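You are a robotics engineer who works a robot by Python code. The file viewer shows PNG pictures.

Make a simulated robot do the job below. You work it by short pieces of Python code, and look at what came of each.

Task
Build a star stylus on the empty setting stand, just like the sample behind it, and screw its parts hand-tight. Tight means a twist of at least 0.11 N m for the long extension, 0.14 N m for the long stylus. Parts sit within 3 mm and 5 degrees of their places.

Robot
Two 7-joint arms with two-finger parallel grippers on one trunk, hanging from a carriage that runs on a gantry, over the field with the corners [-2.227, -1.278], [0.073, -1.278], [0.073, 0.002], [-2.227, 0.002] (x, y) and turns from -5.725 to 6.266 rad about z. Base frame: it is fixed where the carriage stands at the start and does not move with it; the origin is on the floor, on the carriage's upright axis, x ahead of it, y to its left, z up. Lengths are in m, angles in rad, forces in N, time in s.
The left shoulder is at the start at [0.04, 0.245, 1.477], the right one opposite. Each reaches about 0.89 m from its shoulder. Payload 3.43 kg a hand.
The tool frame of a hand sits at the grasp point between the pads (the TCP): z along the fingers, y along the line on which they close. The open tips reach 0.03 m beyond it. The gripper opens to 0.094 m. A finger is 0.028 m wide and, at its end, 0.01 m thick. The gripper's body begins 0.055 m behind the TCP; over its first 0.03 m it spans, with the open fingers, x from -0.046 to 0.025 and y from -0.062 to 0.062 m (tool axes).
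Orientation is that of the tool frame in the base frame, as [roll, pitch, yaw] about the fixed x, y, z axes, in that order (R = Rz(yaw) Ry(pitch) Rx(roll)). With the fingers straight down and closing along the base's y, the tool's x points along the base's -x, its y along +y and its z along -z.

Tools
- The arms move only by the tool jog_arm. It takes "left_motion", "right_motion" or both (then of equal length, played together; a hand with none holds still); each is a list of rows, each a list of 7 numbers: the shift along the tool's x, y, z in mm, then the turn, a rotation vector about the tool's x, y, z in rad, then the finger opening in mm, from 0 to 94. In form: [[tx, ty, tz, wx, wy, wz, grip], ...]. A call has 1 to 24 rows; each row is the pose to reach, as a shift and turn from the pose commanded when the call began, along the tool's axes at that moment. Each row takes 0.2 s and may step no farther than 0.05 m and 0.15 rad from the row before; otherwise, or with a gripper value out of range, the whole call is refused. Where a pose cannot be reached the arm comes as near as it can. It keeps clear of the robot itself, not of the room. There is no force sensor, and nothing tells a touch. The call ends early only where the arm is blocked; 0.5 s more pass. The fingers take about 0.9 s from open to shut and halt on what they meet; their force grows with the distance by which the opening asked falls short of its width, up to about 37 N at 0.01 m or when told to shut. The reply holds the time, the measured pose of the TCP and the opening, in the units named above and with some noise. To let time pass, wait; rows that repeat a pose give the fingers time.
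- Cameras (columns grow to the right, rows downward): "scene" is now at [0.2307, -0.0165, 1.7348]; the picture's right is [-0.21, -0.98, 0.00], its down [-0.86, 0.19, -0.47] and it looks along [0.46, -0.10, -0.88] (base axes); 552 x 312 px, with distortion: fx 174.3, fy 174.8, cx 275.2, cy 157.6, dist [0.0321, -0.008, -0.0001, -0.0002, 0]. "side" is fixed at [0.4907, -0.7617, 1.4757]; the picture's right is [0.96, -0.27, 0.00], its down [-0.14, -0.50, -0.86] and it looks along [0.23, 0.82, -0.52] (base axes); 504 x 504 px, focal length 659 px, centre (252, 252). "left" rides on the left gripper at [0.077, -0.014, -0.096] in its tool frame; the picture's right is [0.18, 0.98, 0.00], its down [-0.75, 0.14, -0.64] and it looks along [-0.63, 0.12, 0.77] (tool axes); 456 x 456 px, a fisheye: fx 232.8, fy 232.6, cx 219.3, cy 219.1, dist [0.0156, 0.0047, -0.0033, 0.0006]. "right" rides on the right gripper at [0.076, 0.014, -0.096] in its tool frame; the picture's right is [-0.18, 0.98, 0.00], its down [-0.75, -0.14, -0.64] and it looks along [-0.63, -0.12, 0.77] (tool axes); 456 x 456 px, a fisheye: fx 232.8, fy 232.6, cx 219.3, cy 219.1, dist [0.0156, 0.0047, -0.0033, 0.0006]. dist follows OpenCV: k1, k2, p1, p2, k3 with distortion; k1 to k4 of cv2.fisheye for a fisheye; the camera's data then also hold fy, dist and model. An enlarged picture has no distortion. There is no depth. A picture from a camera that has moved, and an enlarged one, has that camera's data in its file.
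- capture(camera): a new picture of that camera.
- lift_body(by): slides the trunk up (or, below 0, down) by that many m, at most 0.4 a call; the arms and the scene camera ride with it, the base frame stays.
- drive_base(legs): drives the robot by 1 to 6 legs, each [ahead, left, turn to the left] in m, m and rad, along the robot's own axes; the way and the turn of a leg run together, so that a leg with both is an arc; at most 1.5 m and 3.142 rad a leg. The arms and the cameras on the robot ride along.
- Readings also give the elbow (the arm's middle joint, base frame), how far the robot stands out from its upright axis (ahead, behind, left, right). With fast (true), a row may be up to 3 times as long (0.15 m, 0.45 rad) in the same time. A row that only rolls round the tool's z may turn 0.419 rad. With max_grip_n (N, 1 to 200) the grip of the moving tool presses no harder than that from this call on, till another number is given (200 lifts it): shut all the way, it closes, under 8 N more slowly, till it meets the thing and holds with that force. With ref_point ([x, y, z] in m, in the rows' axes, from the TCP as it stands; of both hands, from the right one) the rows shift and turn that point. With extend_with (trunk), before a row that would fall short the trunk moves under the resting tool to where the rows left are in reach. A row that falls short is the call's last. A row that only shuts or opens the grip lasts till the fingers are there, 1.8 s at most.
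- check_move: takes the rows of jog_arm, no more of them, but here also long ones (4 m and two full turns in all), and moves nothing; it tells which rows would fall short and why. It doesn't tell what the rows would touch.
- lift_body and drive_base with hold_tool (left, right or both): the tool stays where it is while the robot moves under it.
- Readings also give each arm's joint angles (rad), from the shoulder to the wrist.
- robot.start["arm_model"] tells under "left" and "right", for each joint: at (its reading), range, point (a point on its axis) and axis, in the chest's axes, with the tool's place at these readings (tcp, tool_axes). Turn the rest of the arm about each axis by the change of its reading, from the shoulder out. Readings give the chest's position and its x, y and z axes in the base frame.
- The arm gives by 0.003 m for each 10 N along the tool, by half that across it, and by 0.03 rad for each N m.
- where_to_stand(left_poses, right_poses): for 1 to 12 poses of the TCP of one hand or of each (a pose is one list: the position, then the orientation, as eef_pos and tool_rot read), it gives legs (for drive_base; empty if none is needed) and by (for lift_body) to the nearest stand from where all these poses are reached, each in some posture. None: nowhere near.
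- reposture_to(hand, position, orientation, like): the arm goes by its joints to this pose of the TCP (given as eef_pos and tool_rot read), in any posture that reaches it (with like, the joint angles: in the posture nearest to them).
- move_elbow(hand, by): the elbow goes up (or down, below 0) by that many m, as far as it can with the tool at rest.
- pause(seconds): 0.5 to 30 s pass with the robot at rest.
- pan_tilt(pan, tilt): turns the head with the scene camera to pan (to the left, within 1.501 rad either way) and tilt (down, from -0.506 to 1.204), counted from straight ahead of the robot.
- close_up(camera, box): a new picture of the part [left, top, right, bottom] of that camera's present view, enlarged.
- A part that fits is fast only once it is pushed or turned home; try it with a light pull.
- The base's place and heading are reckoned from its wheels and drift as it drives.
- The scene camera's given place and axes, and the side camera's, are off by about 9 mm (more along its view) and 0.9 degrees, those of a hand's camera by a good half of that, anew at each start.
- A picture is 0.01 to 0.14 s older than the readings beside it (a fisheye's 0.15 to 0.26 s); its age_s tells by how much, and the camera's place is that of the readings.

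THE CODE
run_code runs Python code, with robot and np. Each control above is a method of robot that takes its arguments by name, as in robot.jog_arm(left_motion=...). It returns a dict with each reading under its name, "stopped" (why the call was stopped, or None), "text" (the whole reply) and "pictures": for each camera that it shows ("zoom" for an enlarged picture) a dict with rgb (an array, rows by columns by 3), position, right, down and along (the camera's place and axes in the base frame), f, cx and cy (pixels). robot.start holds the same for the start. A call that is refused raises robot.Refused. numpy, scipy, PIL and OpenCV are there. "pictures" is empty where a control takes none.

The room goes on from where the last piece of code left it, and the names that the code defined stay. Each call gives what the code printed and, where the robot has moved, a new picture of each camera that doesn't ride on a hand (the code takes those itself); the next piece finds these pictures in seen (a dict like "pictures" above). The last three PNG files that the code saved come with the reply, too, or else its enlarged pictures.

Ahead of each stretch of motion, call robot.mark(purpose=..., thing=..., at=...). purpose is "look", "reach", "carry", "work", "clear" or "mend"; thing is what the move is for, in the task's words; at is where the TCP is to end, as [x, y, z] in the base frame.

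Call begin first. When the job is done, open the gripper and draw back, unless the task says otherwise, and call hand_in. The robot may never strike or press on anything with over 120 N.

Request:
begin()

```text
The code runs in /workdir/runs/start0.
clock: 0.0
left_eef_pos: [0.6503, 0.1151, 1.1407]
left_tool_rot: [3.141, 0.001, -3.14]
left_grip_width: 0.094
left_joint angles: [0.799, -0.154, -0.133, 1.023, -0.038, -1.834, 0.239]
left_elbow: [0.3017, 0.1928, 1.2652]
right_eef_pos: [0.5295, -0.3438, 1.1949]
right_tool_rot: [-3.141, 0.001, 3.138]
right_grip_width: 0.0941
right_joint angles: [1.658, 0.864, -1.751, 1.52, -1.459, 0.061, 2.227]
right_elbow: [0.2811, -0.4838, 1.4933]
trunk travel left (down, up): [-0.63, 0.151]
robot x, y, heading: [-0.0026, -0.0033, 0.0]
stands out: [0.697, 0.094, 0.312, 0.559]
chest position: [-0.0002, -0.0015, 1.4756]
chest axes: [[1.0, 0.0, 0.0], [0.0, 1.0, 0.0], [0.0, 0.0, 1.0]]
head pan, tilt: [-0.215, 1.079]
at 0 s; pictures: scene, side
```

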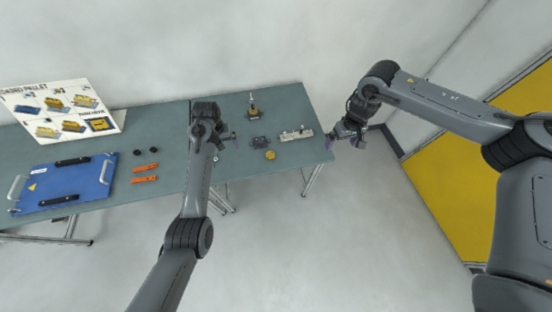

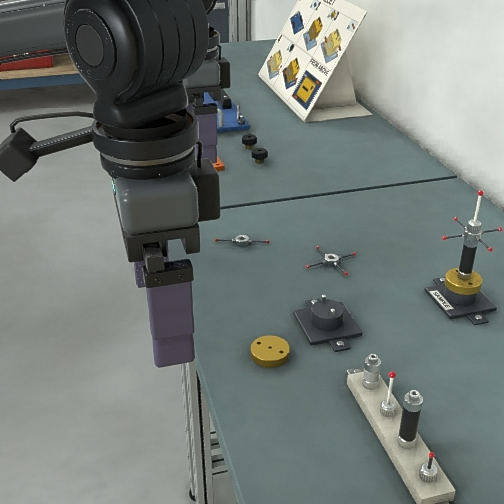

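```python
from PIL import Image
import cv2
print(robot.start.keys())
print({k:(v if k!='rgb' else v.shape) for k,v in robot.start['pictures']['side'].items()})
print({k:(v if k!='rgb' else v.shape) for k,v in robot.start['pictures']['scene'].items()})
print(robot.start['arm_model'])
def save(p,name,scale=1):
    im=Image.fromarray(p['rgb'] if isinstance(p,dict) else p)
    if scale!=1: im=im.resize((int(im.width*scale),int(im.height*scale)),Image.LANCZOS)
    im.save(name)
r=robot.close_up(camera='side',box=[380,180,504,340])
z1=r['pictures']['zoom']; print({k:(v if k!='rgb' else v.shape) for k,v in z1.items()})
save(z1,'z1.png',2)
r=robot.close_up(camera='side',box=[330,340,480,504]); z2=r['pictures']['zoom']; save(z2,'z2.png',2)
r=robot.close_up(camera='side',box=[205,215,375,385]); z3=r['pictures']['zoom']; save(z3,'z3.png',2)
```

```text
dict_keys(['stopped', 'text', 'clock', 'left_eef_pos', 'left_tool_rot', 'left_grip_width', 'left_joint angles', 'left_elbow', 'right_eef_pos', 'right_tool_rot', 'right_grip_width', 'right_joint angles', 'right_elbow', 'trunk travel left (down, up)', 'robot x, y, heading', 'stands out', 'chest position', 'chest axes', 'head pan, tilt', 'pictures', 'arm_model'])
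{'position': array([ 0.4907, -0.7617,  1.4757]), 'right': array([ 0.9627, -0.2706,  0.    ]), 'down': array([-0.14  , -0.4981, -0.8557]), 'along': array([ 0.2316,  0.8238, -0.5174]), 'f': 658.6, 'cx': 252.0, 'cy': 252.0, 'age_s': 0.027, 'rgb': (504, 504, 3)}
{'position': array([ 0.2307, -0.0165,  1.7348]), 'right': array([-0.2129, -0.9771,  0.    ]), 'down': array([-0.8607,  0.1875, -0.4732]), 'along': array([ 0.4624, -0.1007, -0.8809]), 'f': 174.3, 'cx': 275.2, 'cy': 157.6, 'fy': 174.8, 'dist': array([ 0.0321, -0.008 , -0.0001, -0.0002,  0.    ]), 'model': 'radial', 'age_s': 0.039, 'rgb': (312, 552, 3)}
{'left': {'at': [0.79988, -0.15272, -0.13265, 1.02259, -0.0391, -1.83382, 0.23963], 'range': [[-1.15192, 2.96706], [-0.40143, 2.56563], [-2.56563, 2.56563], [0.03491, 2.51327], [-1.46608, 1.46608], [-2.00713, 2.00713], [-3.00197, 3.00197]], 'point': [[0.04, 0.1732, 0.0], [0.04, 0.2462, 0.0], [0.1121, 0.2307, -0.07], [0.3013, 0.1905, -0.2106], [0.5772, 0.1346, -0.1672], [0.6505, 0.1167, -0.1469], [0.6505, 0.1167, -0.2019]], 'axis': [[0.0, -1.0, 0.0], [0.6968, 0.0, 0.7173], [-0.709, 0.1521, 0.6887], [-0.2003, -0.9797, 0.0102], [-0.2527, 0.0617, 0.9656], [-0.2372, -0.9714, 0.0], [-0.0001, 0.0, 1.0]], 'slides': [False, False, False, False, False, False, False], 'tcp': [0.6505, 0.1167, -0.3369], 'tool_axes': [[-1.0, 0.0, -0.0001], [0.0, 1.0, 0.0], [0.0001, 0.0, -1.0]]}, 'right': {'at': [1.65719, 0.86359, -1.75091, 1.52105, -1.45997, 0.06178, 2.22721], 'range': [[-1.15192, 2.96706], [-0.40143, 2.56563], [-2.56563, 2.56563], [0.03491, 2.51327], [-1.46608, 1.46608], [-2.00713, 2.00713], [-3.00197, 3.00197]], 'point': [[0.04, -0.1732, 0.0], [0.04, -0.2462, 0.0], [0.1058, -0.3234, 0.0057], [0.2831, -0.4838, 0.0155], [0.5262, -0.3385, -0.014], [0.5291, -0.3424, -0.092], [0.5291, -0.3424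, -0.147]], 'axis': [[0.0, -1.0, 0.0], [0.0864, 0.0, -0.9963], [0.6472, -0.7602, 0.0561], [0.0507, 0.1164, 0.9919], [0.6086, -0.7911, 0.0617], [0.7926, 0.6097, -0.0005], [-0.0005, -0.0002, -1.0]], 'slides': [False, False, False, False, False, False, False], 'tcp': [0.529, -0.3424, -0.282], 'tool_axes': [[-1.0, 0.0008, 0.0005], [0.0008, 1.0, -0.0002], [-0.0005, -0.0002, -1.0]]}}
{'position': array([ 0.4907, -0.7617,  1.4757]), 'right': array([ 0.9627, -0.2706,  0.    ]), 'down': array([-0.14  , -0.4981, -0.8557]), 'along': array([ 0.2316,  0.8238, -0.5174]), 'f': 2074.7, 'cx': -289.8, 'cy': 226.8, 'age_s': 0.027, 'rgb': (504, 504, 3)}
at 0 s; pictures: z1.png, z2.png, z3.png
```

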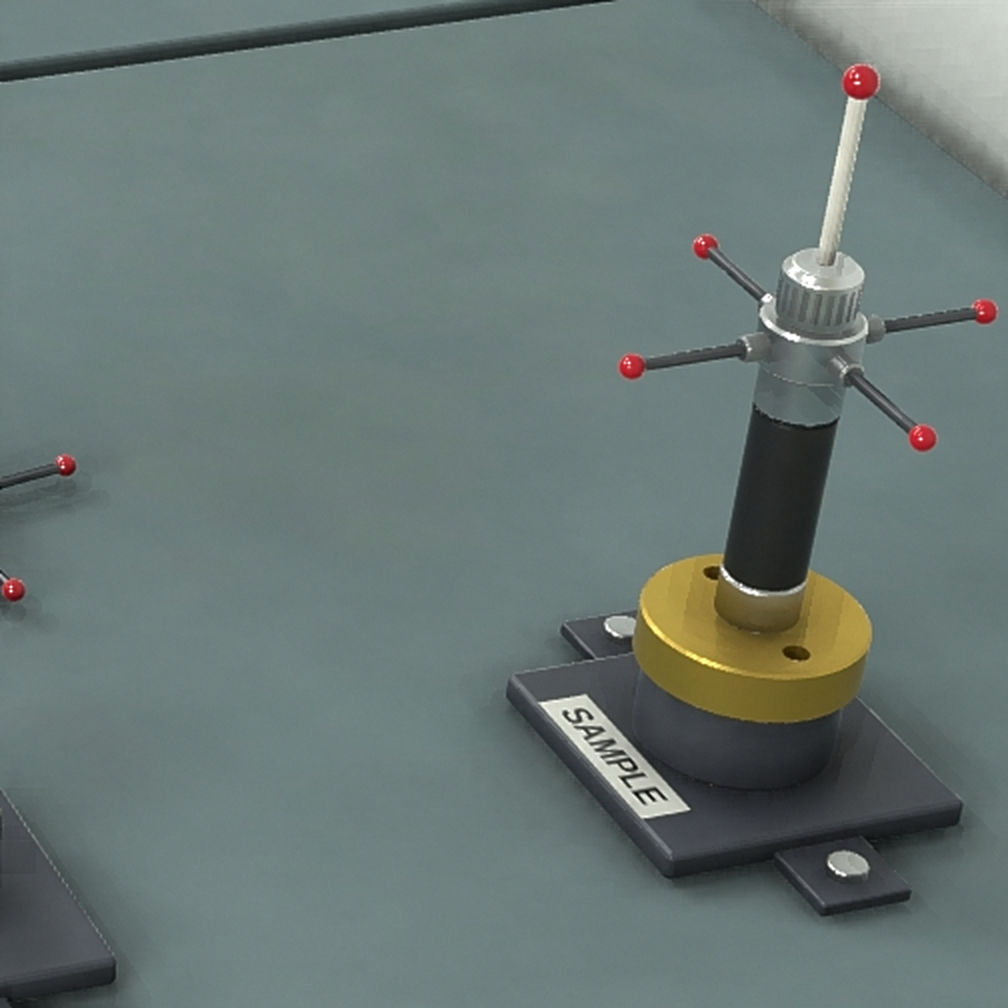

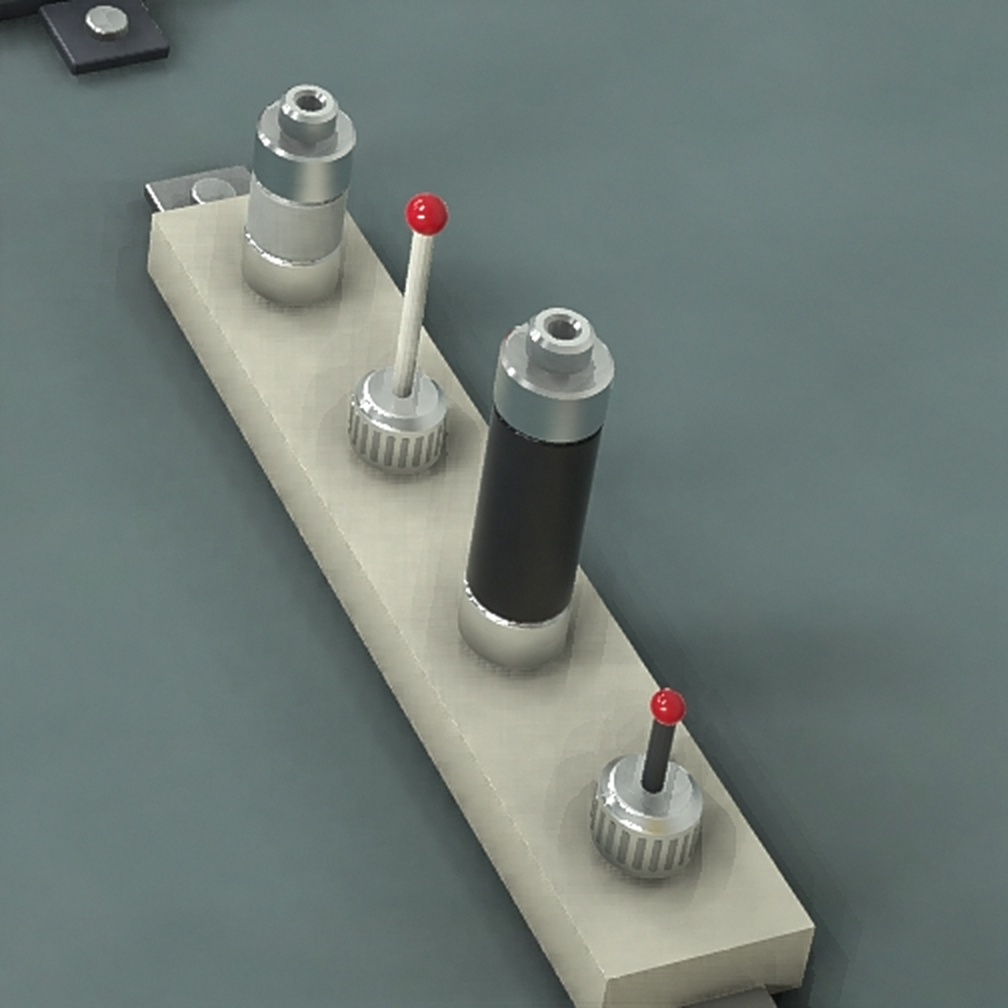

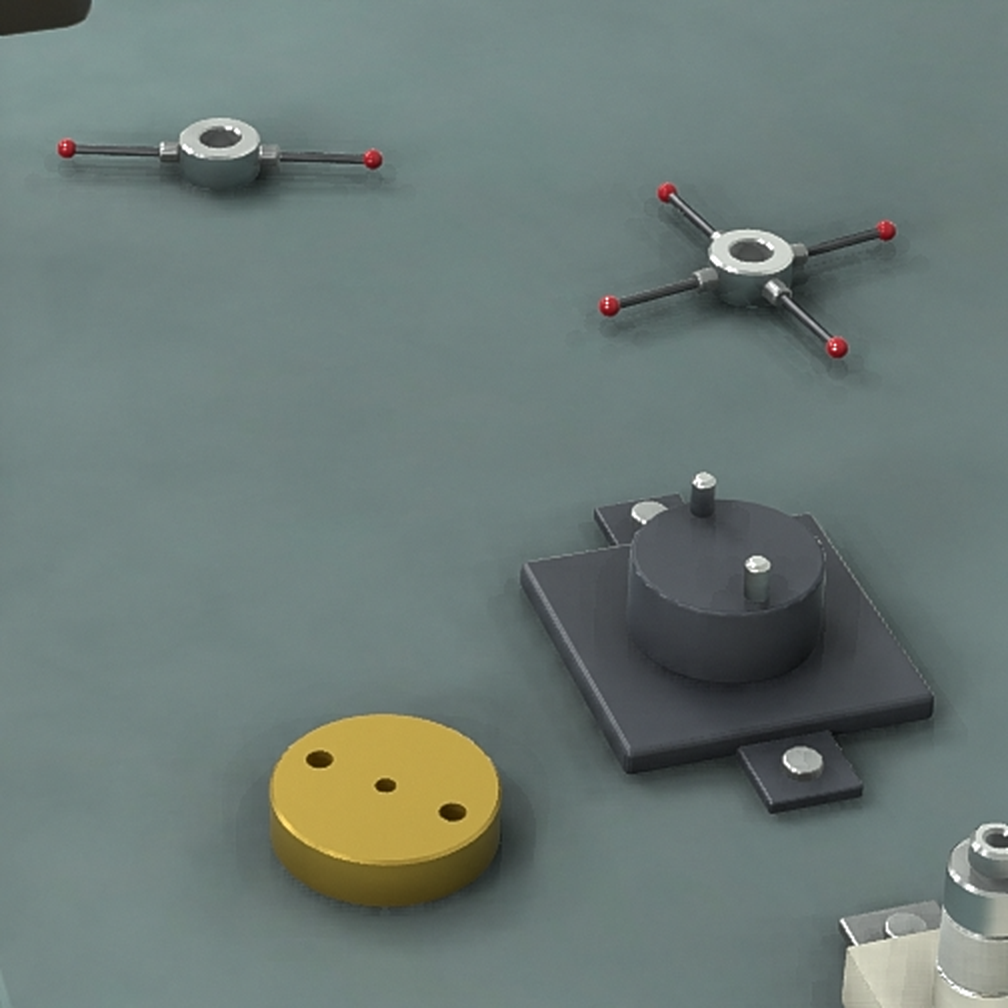

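```python
r=robot.close_up(camera='scene',box=[225,80,325,180]); s1=r['pictures']['zoom']; save(s1,'s1.png',2)
print({k:(v if k!='rgb' else v.shape) for k,v in s1.items()})
L0=robot.capture(camera='left')['pictures']['left']; save(L0,'l0.png',2)
R0=robot.capture(camera='right')['pictures']['right']; save(R0,'r0.png',2)
print({k:(v if k!='rgb' else v.shape) for k,v in L0.items()})
print({k:(v if k!='rgb' else v.shape) for k,v in R0.items()})
```

```text
{'position': array([ 0.2307, -0.0165,  1.7348]), 'right': array([-0.2129, -0.9771,  0.    ]), 'down': array([-0.8607,  0.1875, -0.4732]), 'along': array([ 0.4624, -0.1007, -0.8809]), 'f': 552.2, 'cx': 276.5, 'cy': 243.6, 'age_s': 0.039, 'rgb': (315, 552, 3)}
{'position': array([0.5747, 0.1013, 1.2356]), 'right': array([-1.834e-01,  9.830e-01, -3.000e-04]), 'down': array([0.7541, 0.141 , 0.6414]), 'along': array([ 0.6307,  0.1175, -0.7672]), 'f': 232.8, 'cx': 219.3, 'cy': 219.1, 'fy': 232.6, 'dist': array([ 0.0156,  0.0047, -0.0033,  0.0006]), 'model': 'fisheye', 'age_s': 0.188, 'rgb': (456, 456, 3)}
{'position': array([ 0.453 , -0.3285,  1.291 ]), 'right': array([0.1849, 0.9828, 0.0017]), 'down': array([ 0.7538, -0.1429,  0.6415]), 'along': array([ 0.6307, -0.1174, -0.7672]), 'f': 232.8, 'cx': 219.3, 'cy': 219.1, 'fy': 232.6, 'dist': array([ 0.0156,  0.0047, -0.0033,  0.0006]), 'model': 'fisheye', 'age_s': 0.19, 'rgb': (456, 456, 3)}
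at 0 s; pictures: s1.png, l0.png, r0.png
```

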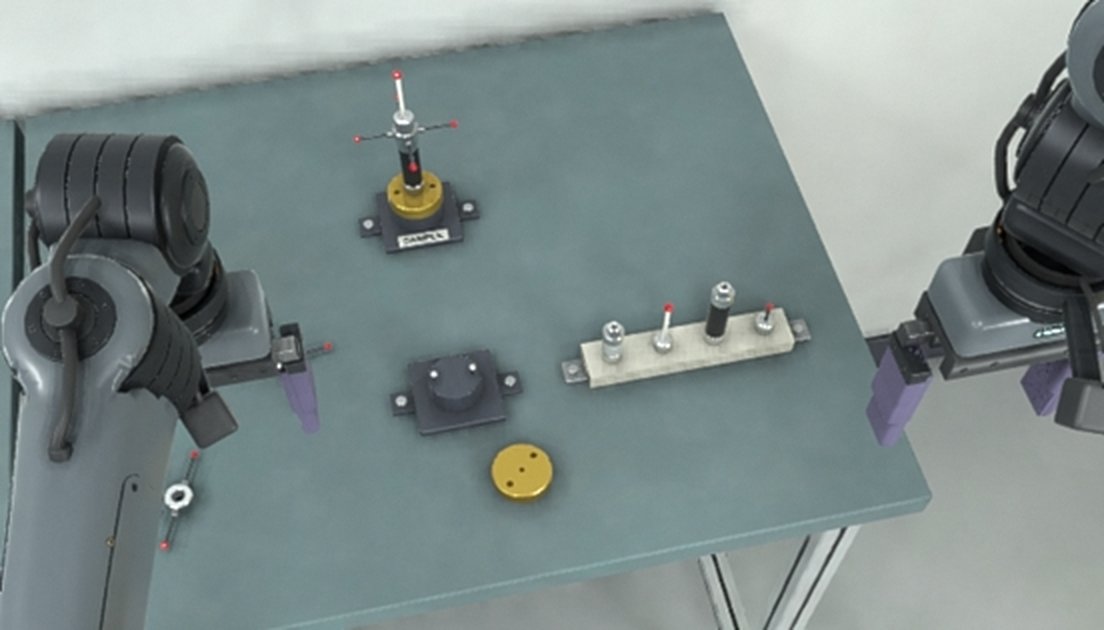

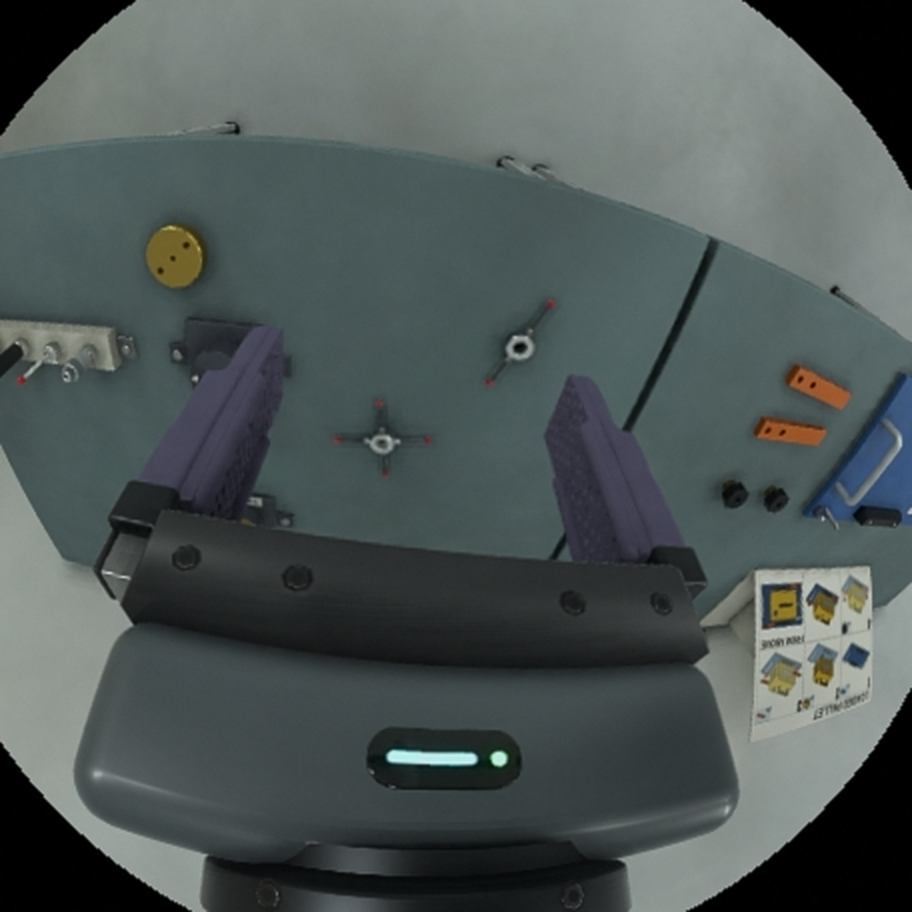

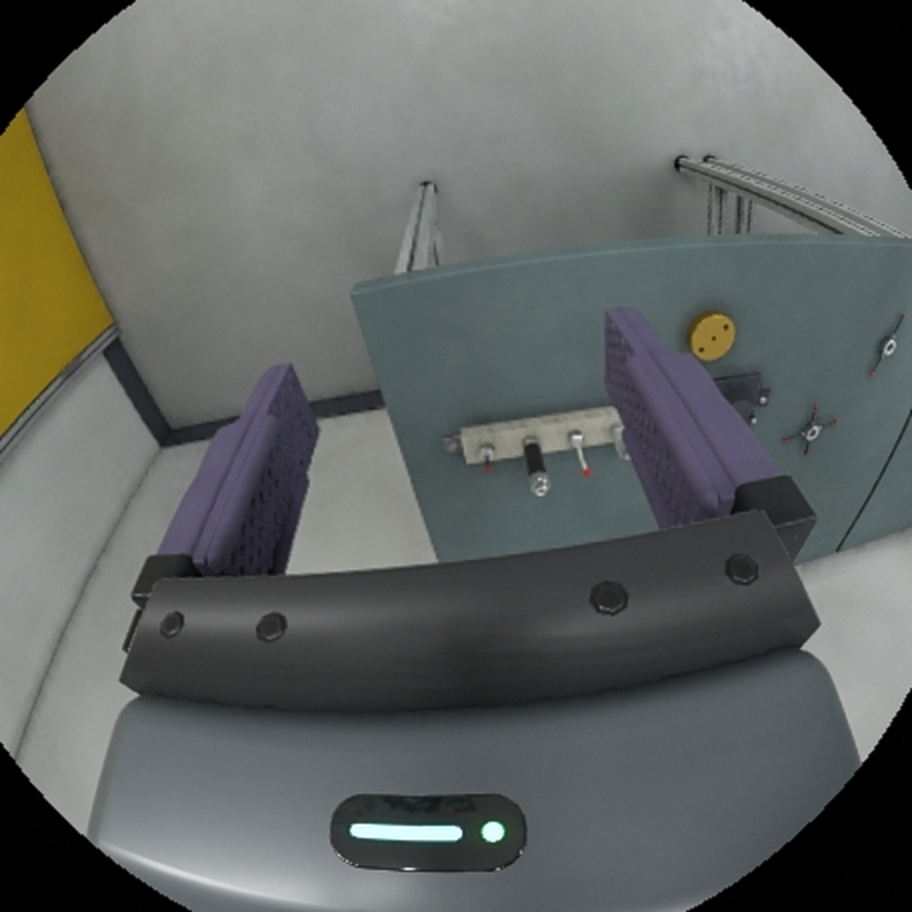

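```python
import pickle, os
from scipy.spatial.transform import Rotation as Rot
from scipy.optimize import least_squares
P={}
def zoom(cam,box,name,scale=2,show=True):
    p=robot.close_up(camera=cam,box=[float(b) for b in box])['pictures']['zoom']
    P[name]=p
    if show: save(p,name+'.png',scale)
    return p
def zc(cam,u,v,half,name,scale=2,show=True):
    return zoom(cam,[u-half,v-half,u+half,v+half],name,scale,show)
def camR(p): 
    M=np.array([p['right'],p['down'],p['along']],float).T
    U,_,Vt=np.linalg.svd(M); return U@Vt
def ray_cam(p,u,v):
    f=p['f']; fy=p.get('fy',f)
    x=(u-p['cx'])/f; y=(v-p['cy'])/fy
    if 'dist' in p and p.get('model')=='fisheye':
        td=np.hypot(x,y); t=td; k=p['dist']
        for _ in range(20): t=td/(1+k[0]*t**2+k[1]*t**4+k[2]*t**6+k[3]*t**8)
        s=np.sin(t)/max(td,1e-12); d=np.array([x*s,y*s,np.cos(t)])
    elif 'dist' in p:
        q=cv2.undistortPoints(np.array([[[x,y]]],float),np.eye(3),np.array(p['dist'],float))[0,0]; d=np.array([q[0],q[1],1])
    else: d=np.array([x,y,1.])
    return d/np.linalg.norm(d)
def ray(p,u,v): return np.array(p['position'],float), camR(p)@ray_cam(p,u,v)
def proj_cam(p,c):
    c=np.atleast_2d(c); f=p['f']; fy=p.get('fy',f)
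    if 'dist' in p and p.get('model')=='fisheye':
        rr=np.hypot(c[:,0],c[:,1]); t=np.arctan2(rr,c[:,2]); k=p['dist']
        td=t*(1+k[0]*t**2+k[1]*t**4+k[2]*t**6+k[3]*t**8); s=td/np.maximum(rr,1e-12)
        x=c[:,0]*s;y=c[:,1]*s
    else:
        x=c[:,0]/c[:,2];y=c[:,1]/c[:,2]
        if 'dist' in p:
            k=p['dist']; r2=x*x+y*y; s=1+k[0]*r2+k[1]*r2**2+k[4]*r2**3
            x,y=x*s+2*k[2]*x*y+k[3]*(r2+2*x*x), y*s+k[2]*(r2+2*y*y)+2*k[3]*x*y
    return np.stack([f*x+p['cx'],fy*y+p['cy']],1)
def proj(p,X): return proj_cam(p,(np.atleast_2d(X)-p['position'])@camR(p))
def tri(obs):
    A=np.zeros((3,3));b=np.zeros(3)
    for p,u,v in obs:
        o,d=ray(p,u,v); M=np.eye(3)-np.outer(d,d); A+=M;b+=M@o
    X=np.linalg.solve(A,b)
    return X,[float(np.linalg.norm(np.cross(X-ray(*ob)[0],ray(*ob)[1]))) for ob in obs]
def onz(p,u,v,z):
    o,d=ray(p,u,v); return o+d*(z-o[2])/d[2]
np.set_printoptions(precision=4,suppress=True,linewidth=150)
print('disc',tri([(z3,385/2,785/2),(s1,521/2,469/2),(L0,173/2,258/2),(R0,713/2,338/2)]))
print('star',tri([(z3,750/2,250/2),(L0,382/2,443/2),(R0,812/2,433/2)]))
print('ext top',tri([(z2,562/2,328/2),(s1,724/2,289/2),(R0,541/2,488/2)]))
print('sty ball',tri([(z2,426/2,214/2),(s1,668/2,308/2),(R0,587/2,472/2),(L0,22/2,380/2)]))
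print('sample ball',tri([(z1,860/2,82/2),(s1,397/2,75/2)]))
print('pin L',tri([(z3,703/2,480/2),(s1,434/2,374/2)]))
print('pin R',tri([(z3,757/2,564/2),(s1,472/2,367/2)]))
a=zc('side',327,320,42,'sd_stand'); b=zc('side',270,350,42,'sd_disc'); c=zc('side',331,260,42,'sd_star')
for p in (a,b,c): print({k:(v if k!='rgb' else v.shape) for k,v in p.items()})
```

```text
disc (array([ 0.6991, -0.0882,  0.8989]), [0.006352950528526674, 0.005540788109975388, 0.005727987609936157, 0.007830534444530976])
star (array([0.8633, 0.1045, 0.9032]), [0.00825920424815429, 0.0036689490988192465, 0.010634465471704917])
ext top (array([ 0.8025, -0.2911,  0.9667]), [0.005942741812591164, 0.007161384479719077, 0.0033466838461451327])
sty ball (array([ 0.7997, -0.2431,  0.9581]), [0.006179090412872317, 0.007283941606869828, 0.005391778450556855, 0.004812021940493218])
sample ball (array([ 1.0177, -0.0484,  1.0641]), [0.007875799122066715, 0.007875799122066983])
pin L (array([ 0.7998, -0.0305,  0.9199]), [0.006253474946362429, 0.006253474946362152])
pin R (array([ 0.8005, -0.0649,  0.9187]), [0.00604037497483634, 0.0060403749748364904])
{'position': array([ 0.4907, -0.7617,  1.4757]), 'right': array([ 0.9627, -0.2706,  0.    ]), 'down': array([-0.14  , -0.4981, -0.8557]), 'along': array([ 0.2316,  0.8238, -0.5174]), 'f': 3951.8, 'cx': -198.0, 'cy': -156.0, 'age_s': 0.027, 'rgb': (504, 504, 3)}
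{'position': array([ 0.4907, -0.7617,  1.4757]), 'right': array([ 0.9627, -0.2706,  0.    ]), 'down': array([-0.14  , -0.4981, -0.8557]), 'along': array([ 0.2316,  0.8238, -0.5174]), 'f': 3951.8, 'cx': 144.0, 'cy': -336.0, 'age_s': 0.027, 'rgb': (504, 504, 3)}
{'position': array([ 0.4907, -0.7617,  1.4757]), 'right': array([ 0.9627, -0.2706,  0.    ]), 'down': array([-0.14  , -0.4981, -0.8557]), 'along': array([ 0.2316,  0.8238, -0.5174]), 'f': 3951.8, 'cx': -222.0, 'cy': 204.0, 'age_s': 0.027, 'rgb': (504, 504, 3)}
at 0 s; pictures: sd_stand.png, sd_disc.png, sd_star.png
```

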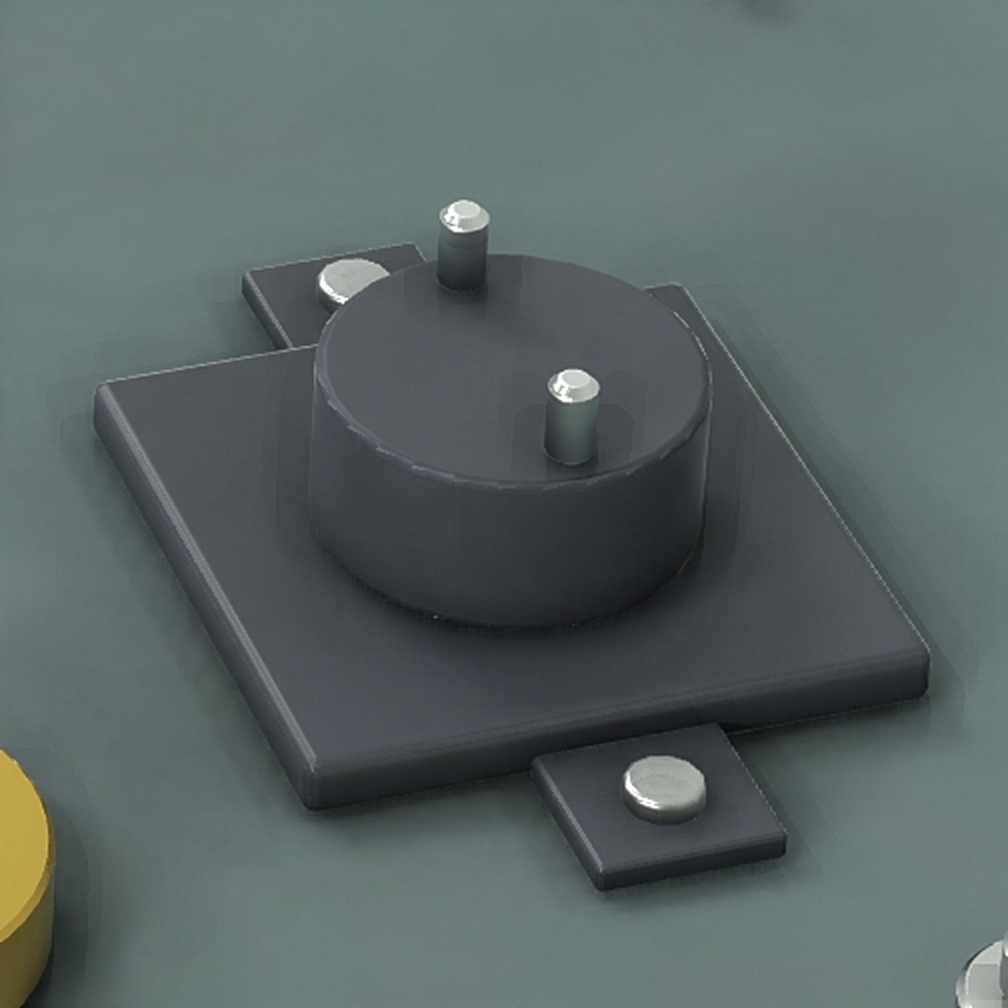

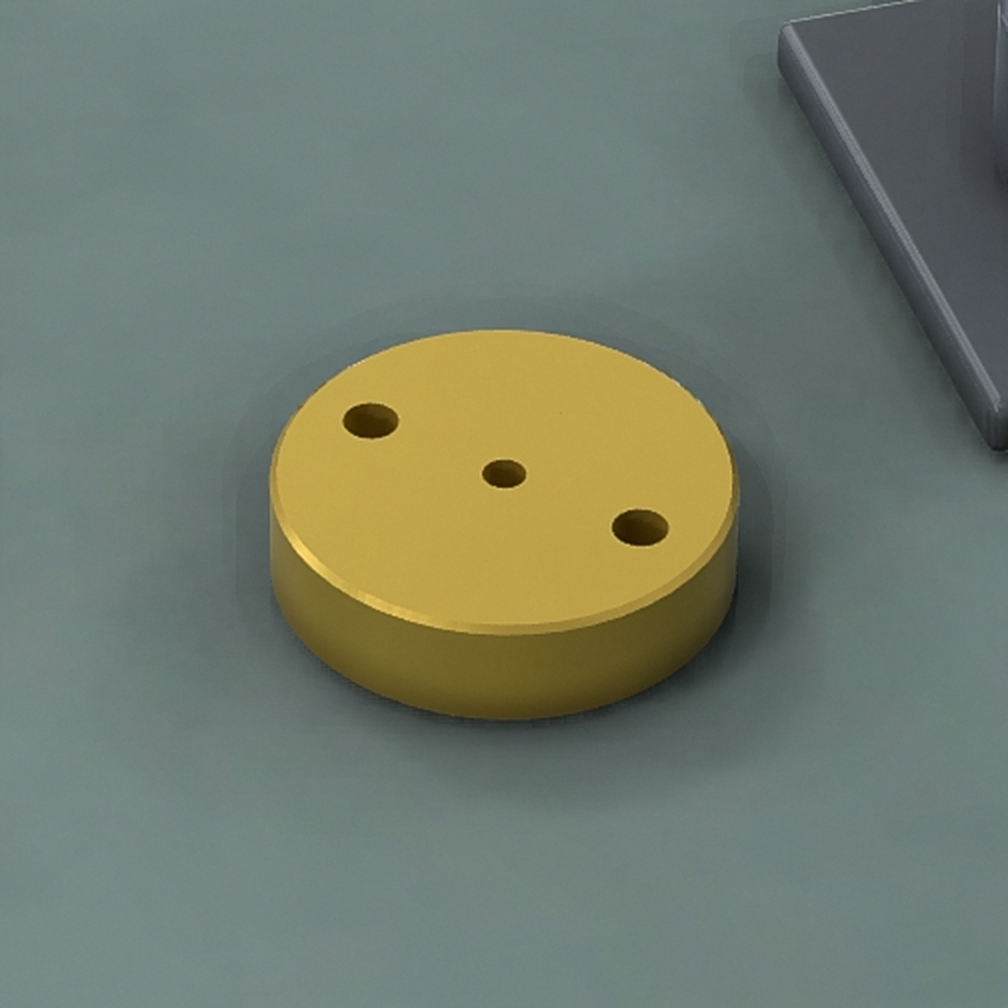

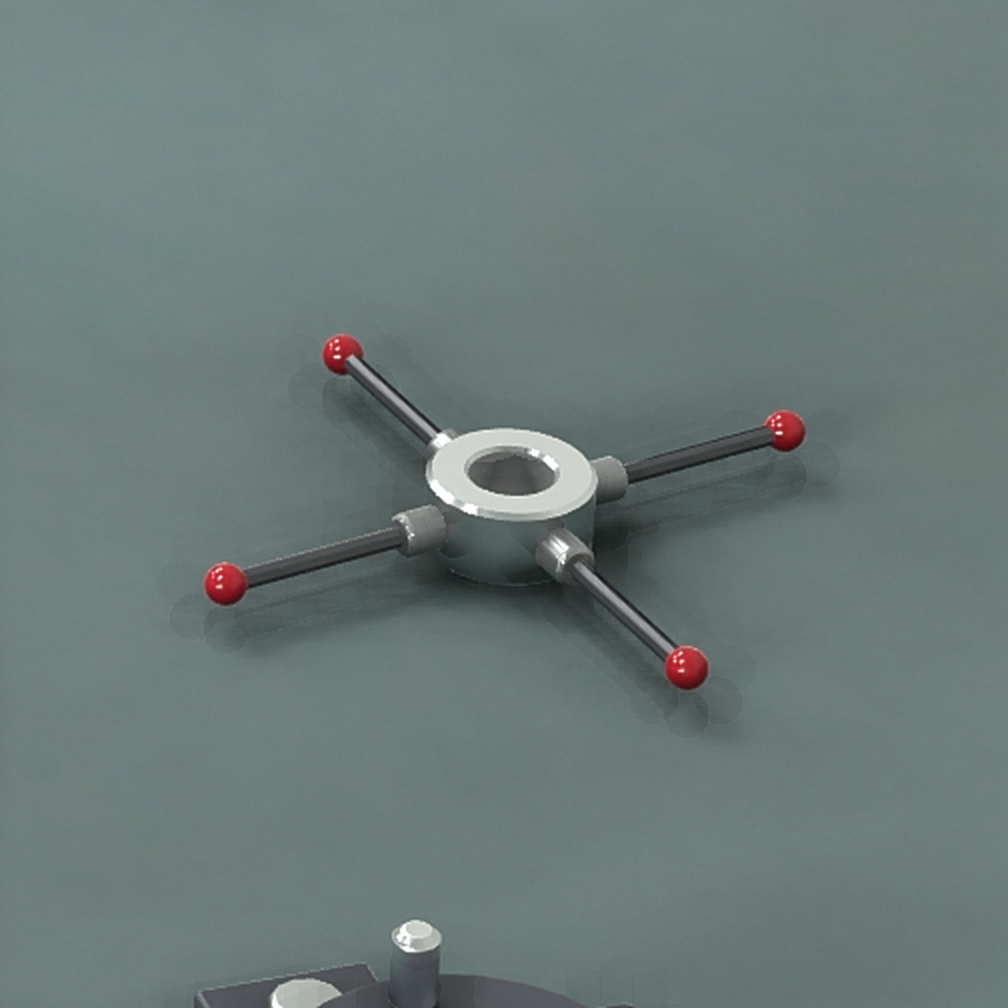

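```python
a=zc('side',472,228,42,'sd_samp_top'); b=zc('side',462,288,42,'sd_samp_bot'); c=zc('side',400,410,44,'sd_rack')
for p in (a,b,c): print({k:(v if k!='rgb' else v.shape) for k,v in p.items()})
```

```text
Traceback (most recent call last):
  File "code4", line 2, in <module>
    a=zc('side',472,228,42,'sd_samp_top'); b=zc('side',462,288,42,'sd_samp_bot'); c=zc('side',400,410,44,'sd_rack')
  File "code3", line 12, in zc
    return zoom(cam,[u-half,v-half,u+half,v+half],name,scale,show)
  File "code3", line 7, in zoom
    p=robot.close_up(camera=cam,box=[float(b) for b in box])['pictures']['zoom']
      ~~~~~~~~~~~~~~^^^^^^^^^^^^^^^^^^^^^^^^^^^^^^^^^^^^^^^^
Refused: 514.0 is not a number from 0 to 504
at 0 s; pictures: none, as the robot has not moved
```

```python
a=zoom('scene',[228,118,320,170],'sc_a',2.5); b=zoom('scene',[208,85,300,137],'sc_b',2.5)
for p in (a,b): print({k:(v if k!='rgb' else v.shape) for k,v in p.items()})
```

```text
{'position': array([ 0.2307, -0.0165,  1.7348]), 'right': array([-0.2129, -0.9771,  0.    ]), 'down': array([-0.8607,  0.1875, -0.4732]), 'along': array([ 0.4624, -0.1007, -0.8809]), 'f': 1048.0, 'cx': 283.0, 'cy': 238.7, 'age_s': 0.039, 'rgb': (315, 552, 3)}
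{'position': array([ 0.2307, -0.0165,  1.7348]), 'right': array([-0.2129, -0.9771,  0.    ]), 'down': array([-0.8607,  0.1875, -0.4732]), 'along': array([ 0.4624, -0.1007, -0.8809]), 'f': 1050.7, 'cx': 402.7, 'cy': 435.8, 'age_s': 0.039, 'rgb': (315, 552, 3)}
at 0 s; pictures: sc_a.png, sc_b.png
```

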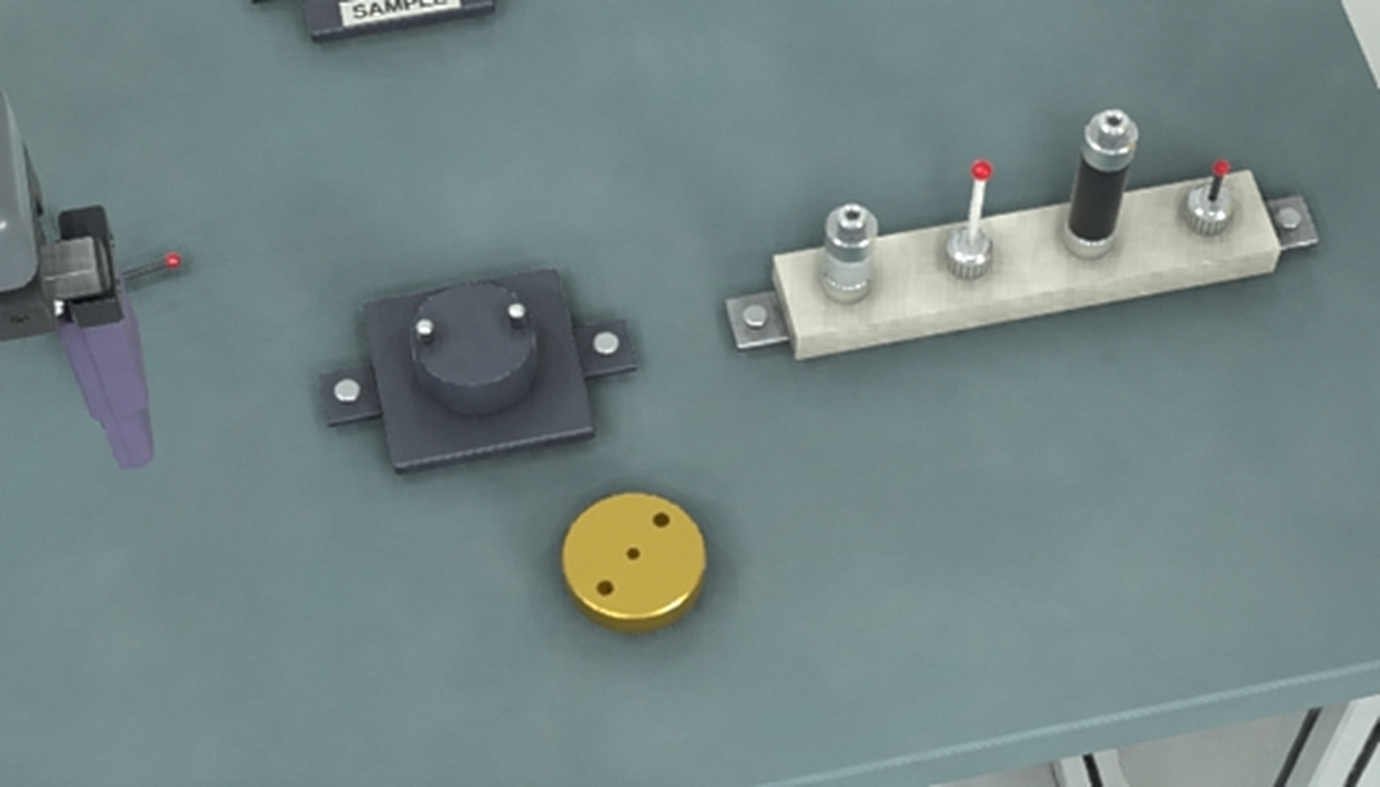

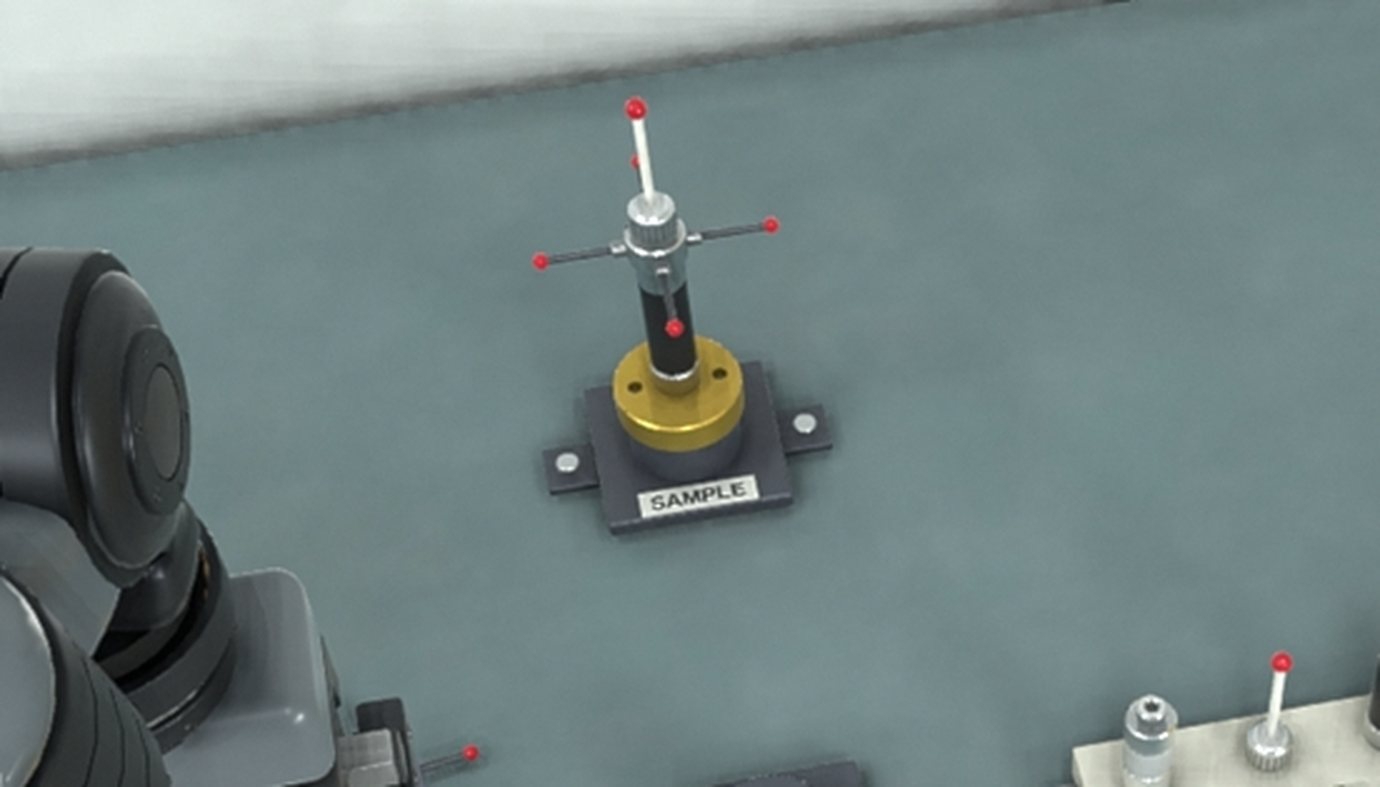

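```python
a=zc('left',88,150,45,'l_disc'); b=zc('left',191,220,38,'l_star'); c=zc('left',35,175,38,'l_rack')
for p in (a,b,c): print({k:(v if k!='rgb' else v.shape) for k,v in p.items()})
```

```text
Traceback (most recent call last):
  File "code6", line 2, in <module>
    a=zc('left',88,150,45,'l_disc'); b=zc('left',191,220,38,'l_star'); c=zc('left',35,175,38,'l_rack')
                                                                         ~~^^^^^^^^^^^^^^^^^^^^^^^^^^^
  File "code3", line 12, in zc
    return zoom(cam,[u-half,v-half,u+half,v+half],name,scale,show)
  File "code3", line 7, in zoom
    p=robot.close_up(camera=cam,box=[float(b) for b in box])['pictures']['zoom']
      ~~~~~~~~~~~~~~^^^^^^^^^^^^^^^^^^^^^^^^^^^^^^^^^^^^^^^^
Refused: -3.0 is not a number from 0 to 456
at 0 s; pictures: l_disc.png, l_star.png
```

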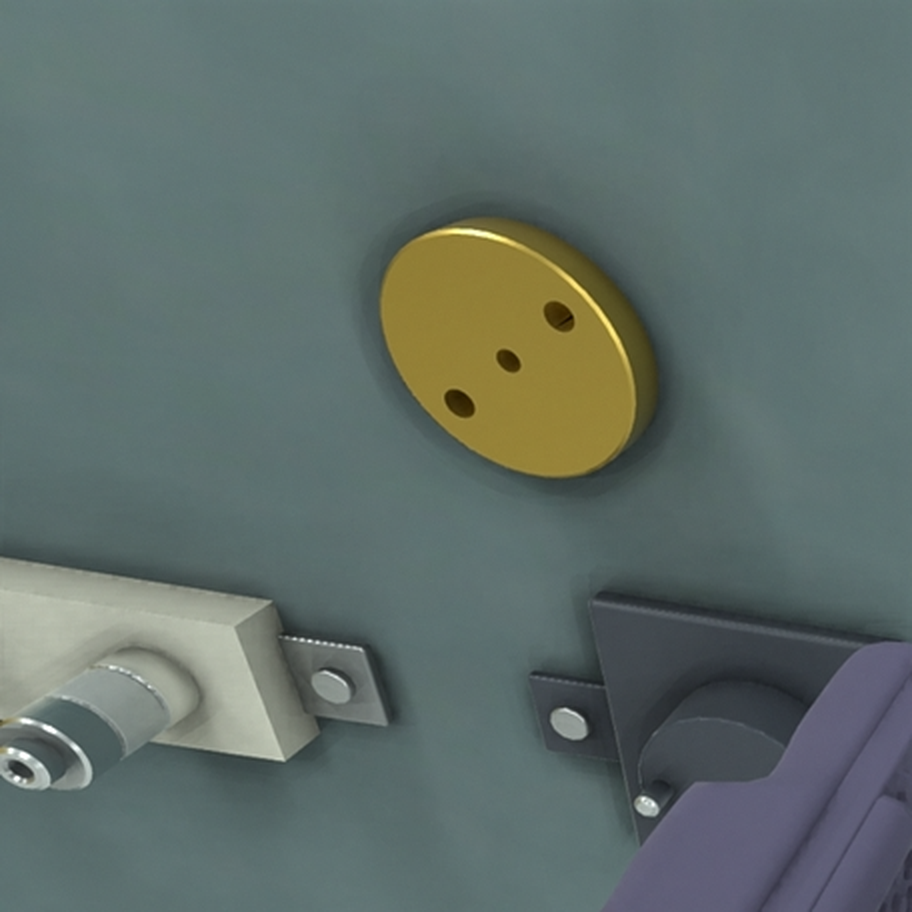

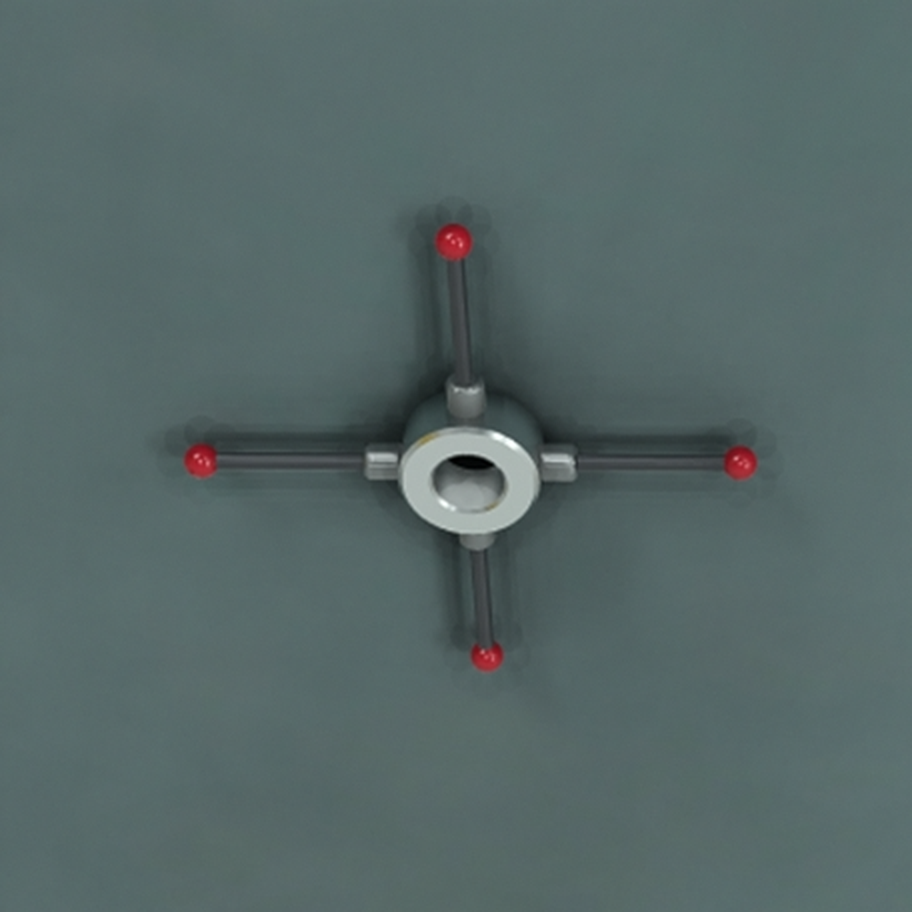

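```python
a=zc('right',364,182,38,'r_disc'); b=zc('right',410,200,42,'r_star'); c=zc('right',265,225,46,'r_rack')
for p in (a,b,c): print({k:(v if k!='rgb' else v.shape) for k,v in p.items()})
```

```text
{'position': array([ 0.453 , -0.3285,  1.291 ]), 'right': array([0.1849, 0.9828, 0.0017]), 'down': array([ 0.7538, -0.1429,  0.6415]), 'along': array([ 0.6307, -0.1174, -0.7672]), 'f': 848.8, 'cx': -417.2, 'cy': 405.2, 'age_s': 0.19, 'rgb': (456, 456, 3)}
{'position': array([ 0.453 , -0.3285,  1.291 ]), 'right': array([0.1849, 0.9828, 0.0017]), 'down': array([ 0.7538, -0.1429,  0.6415]), 'along': array([ 0.6307, -0.1174, -0.7672]), 'f': 556.4, 'cx': -410.8, 'cy': 300.3, 'age_s': 0.19, 'rgb': (456, 456, 3)}
{'position': array([ 0.453 , -0.3285,  1.291 ]), 'right': array([0.1849, 0.9828, 0.0017]), 'down': array([ 0.7538, -0.1429,  0.6415]), 'along': array([ 0.6307, -0.1174, -0.7672]), 'f': 1078.3, 'cx': 1.0, 'cy': 197.7, 'age_s': 0.19, 'rgb': (456, 456, 3)}
at 0 s; pictures: r_disc.png, r_star.png, r_rack.png
```

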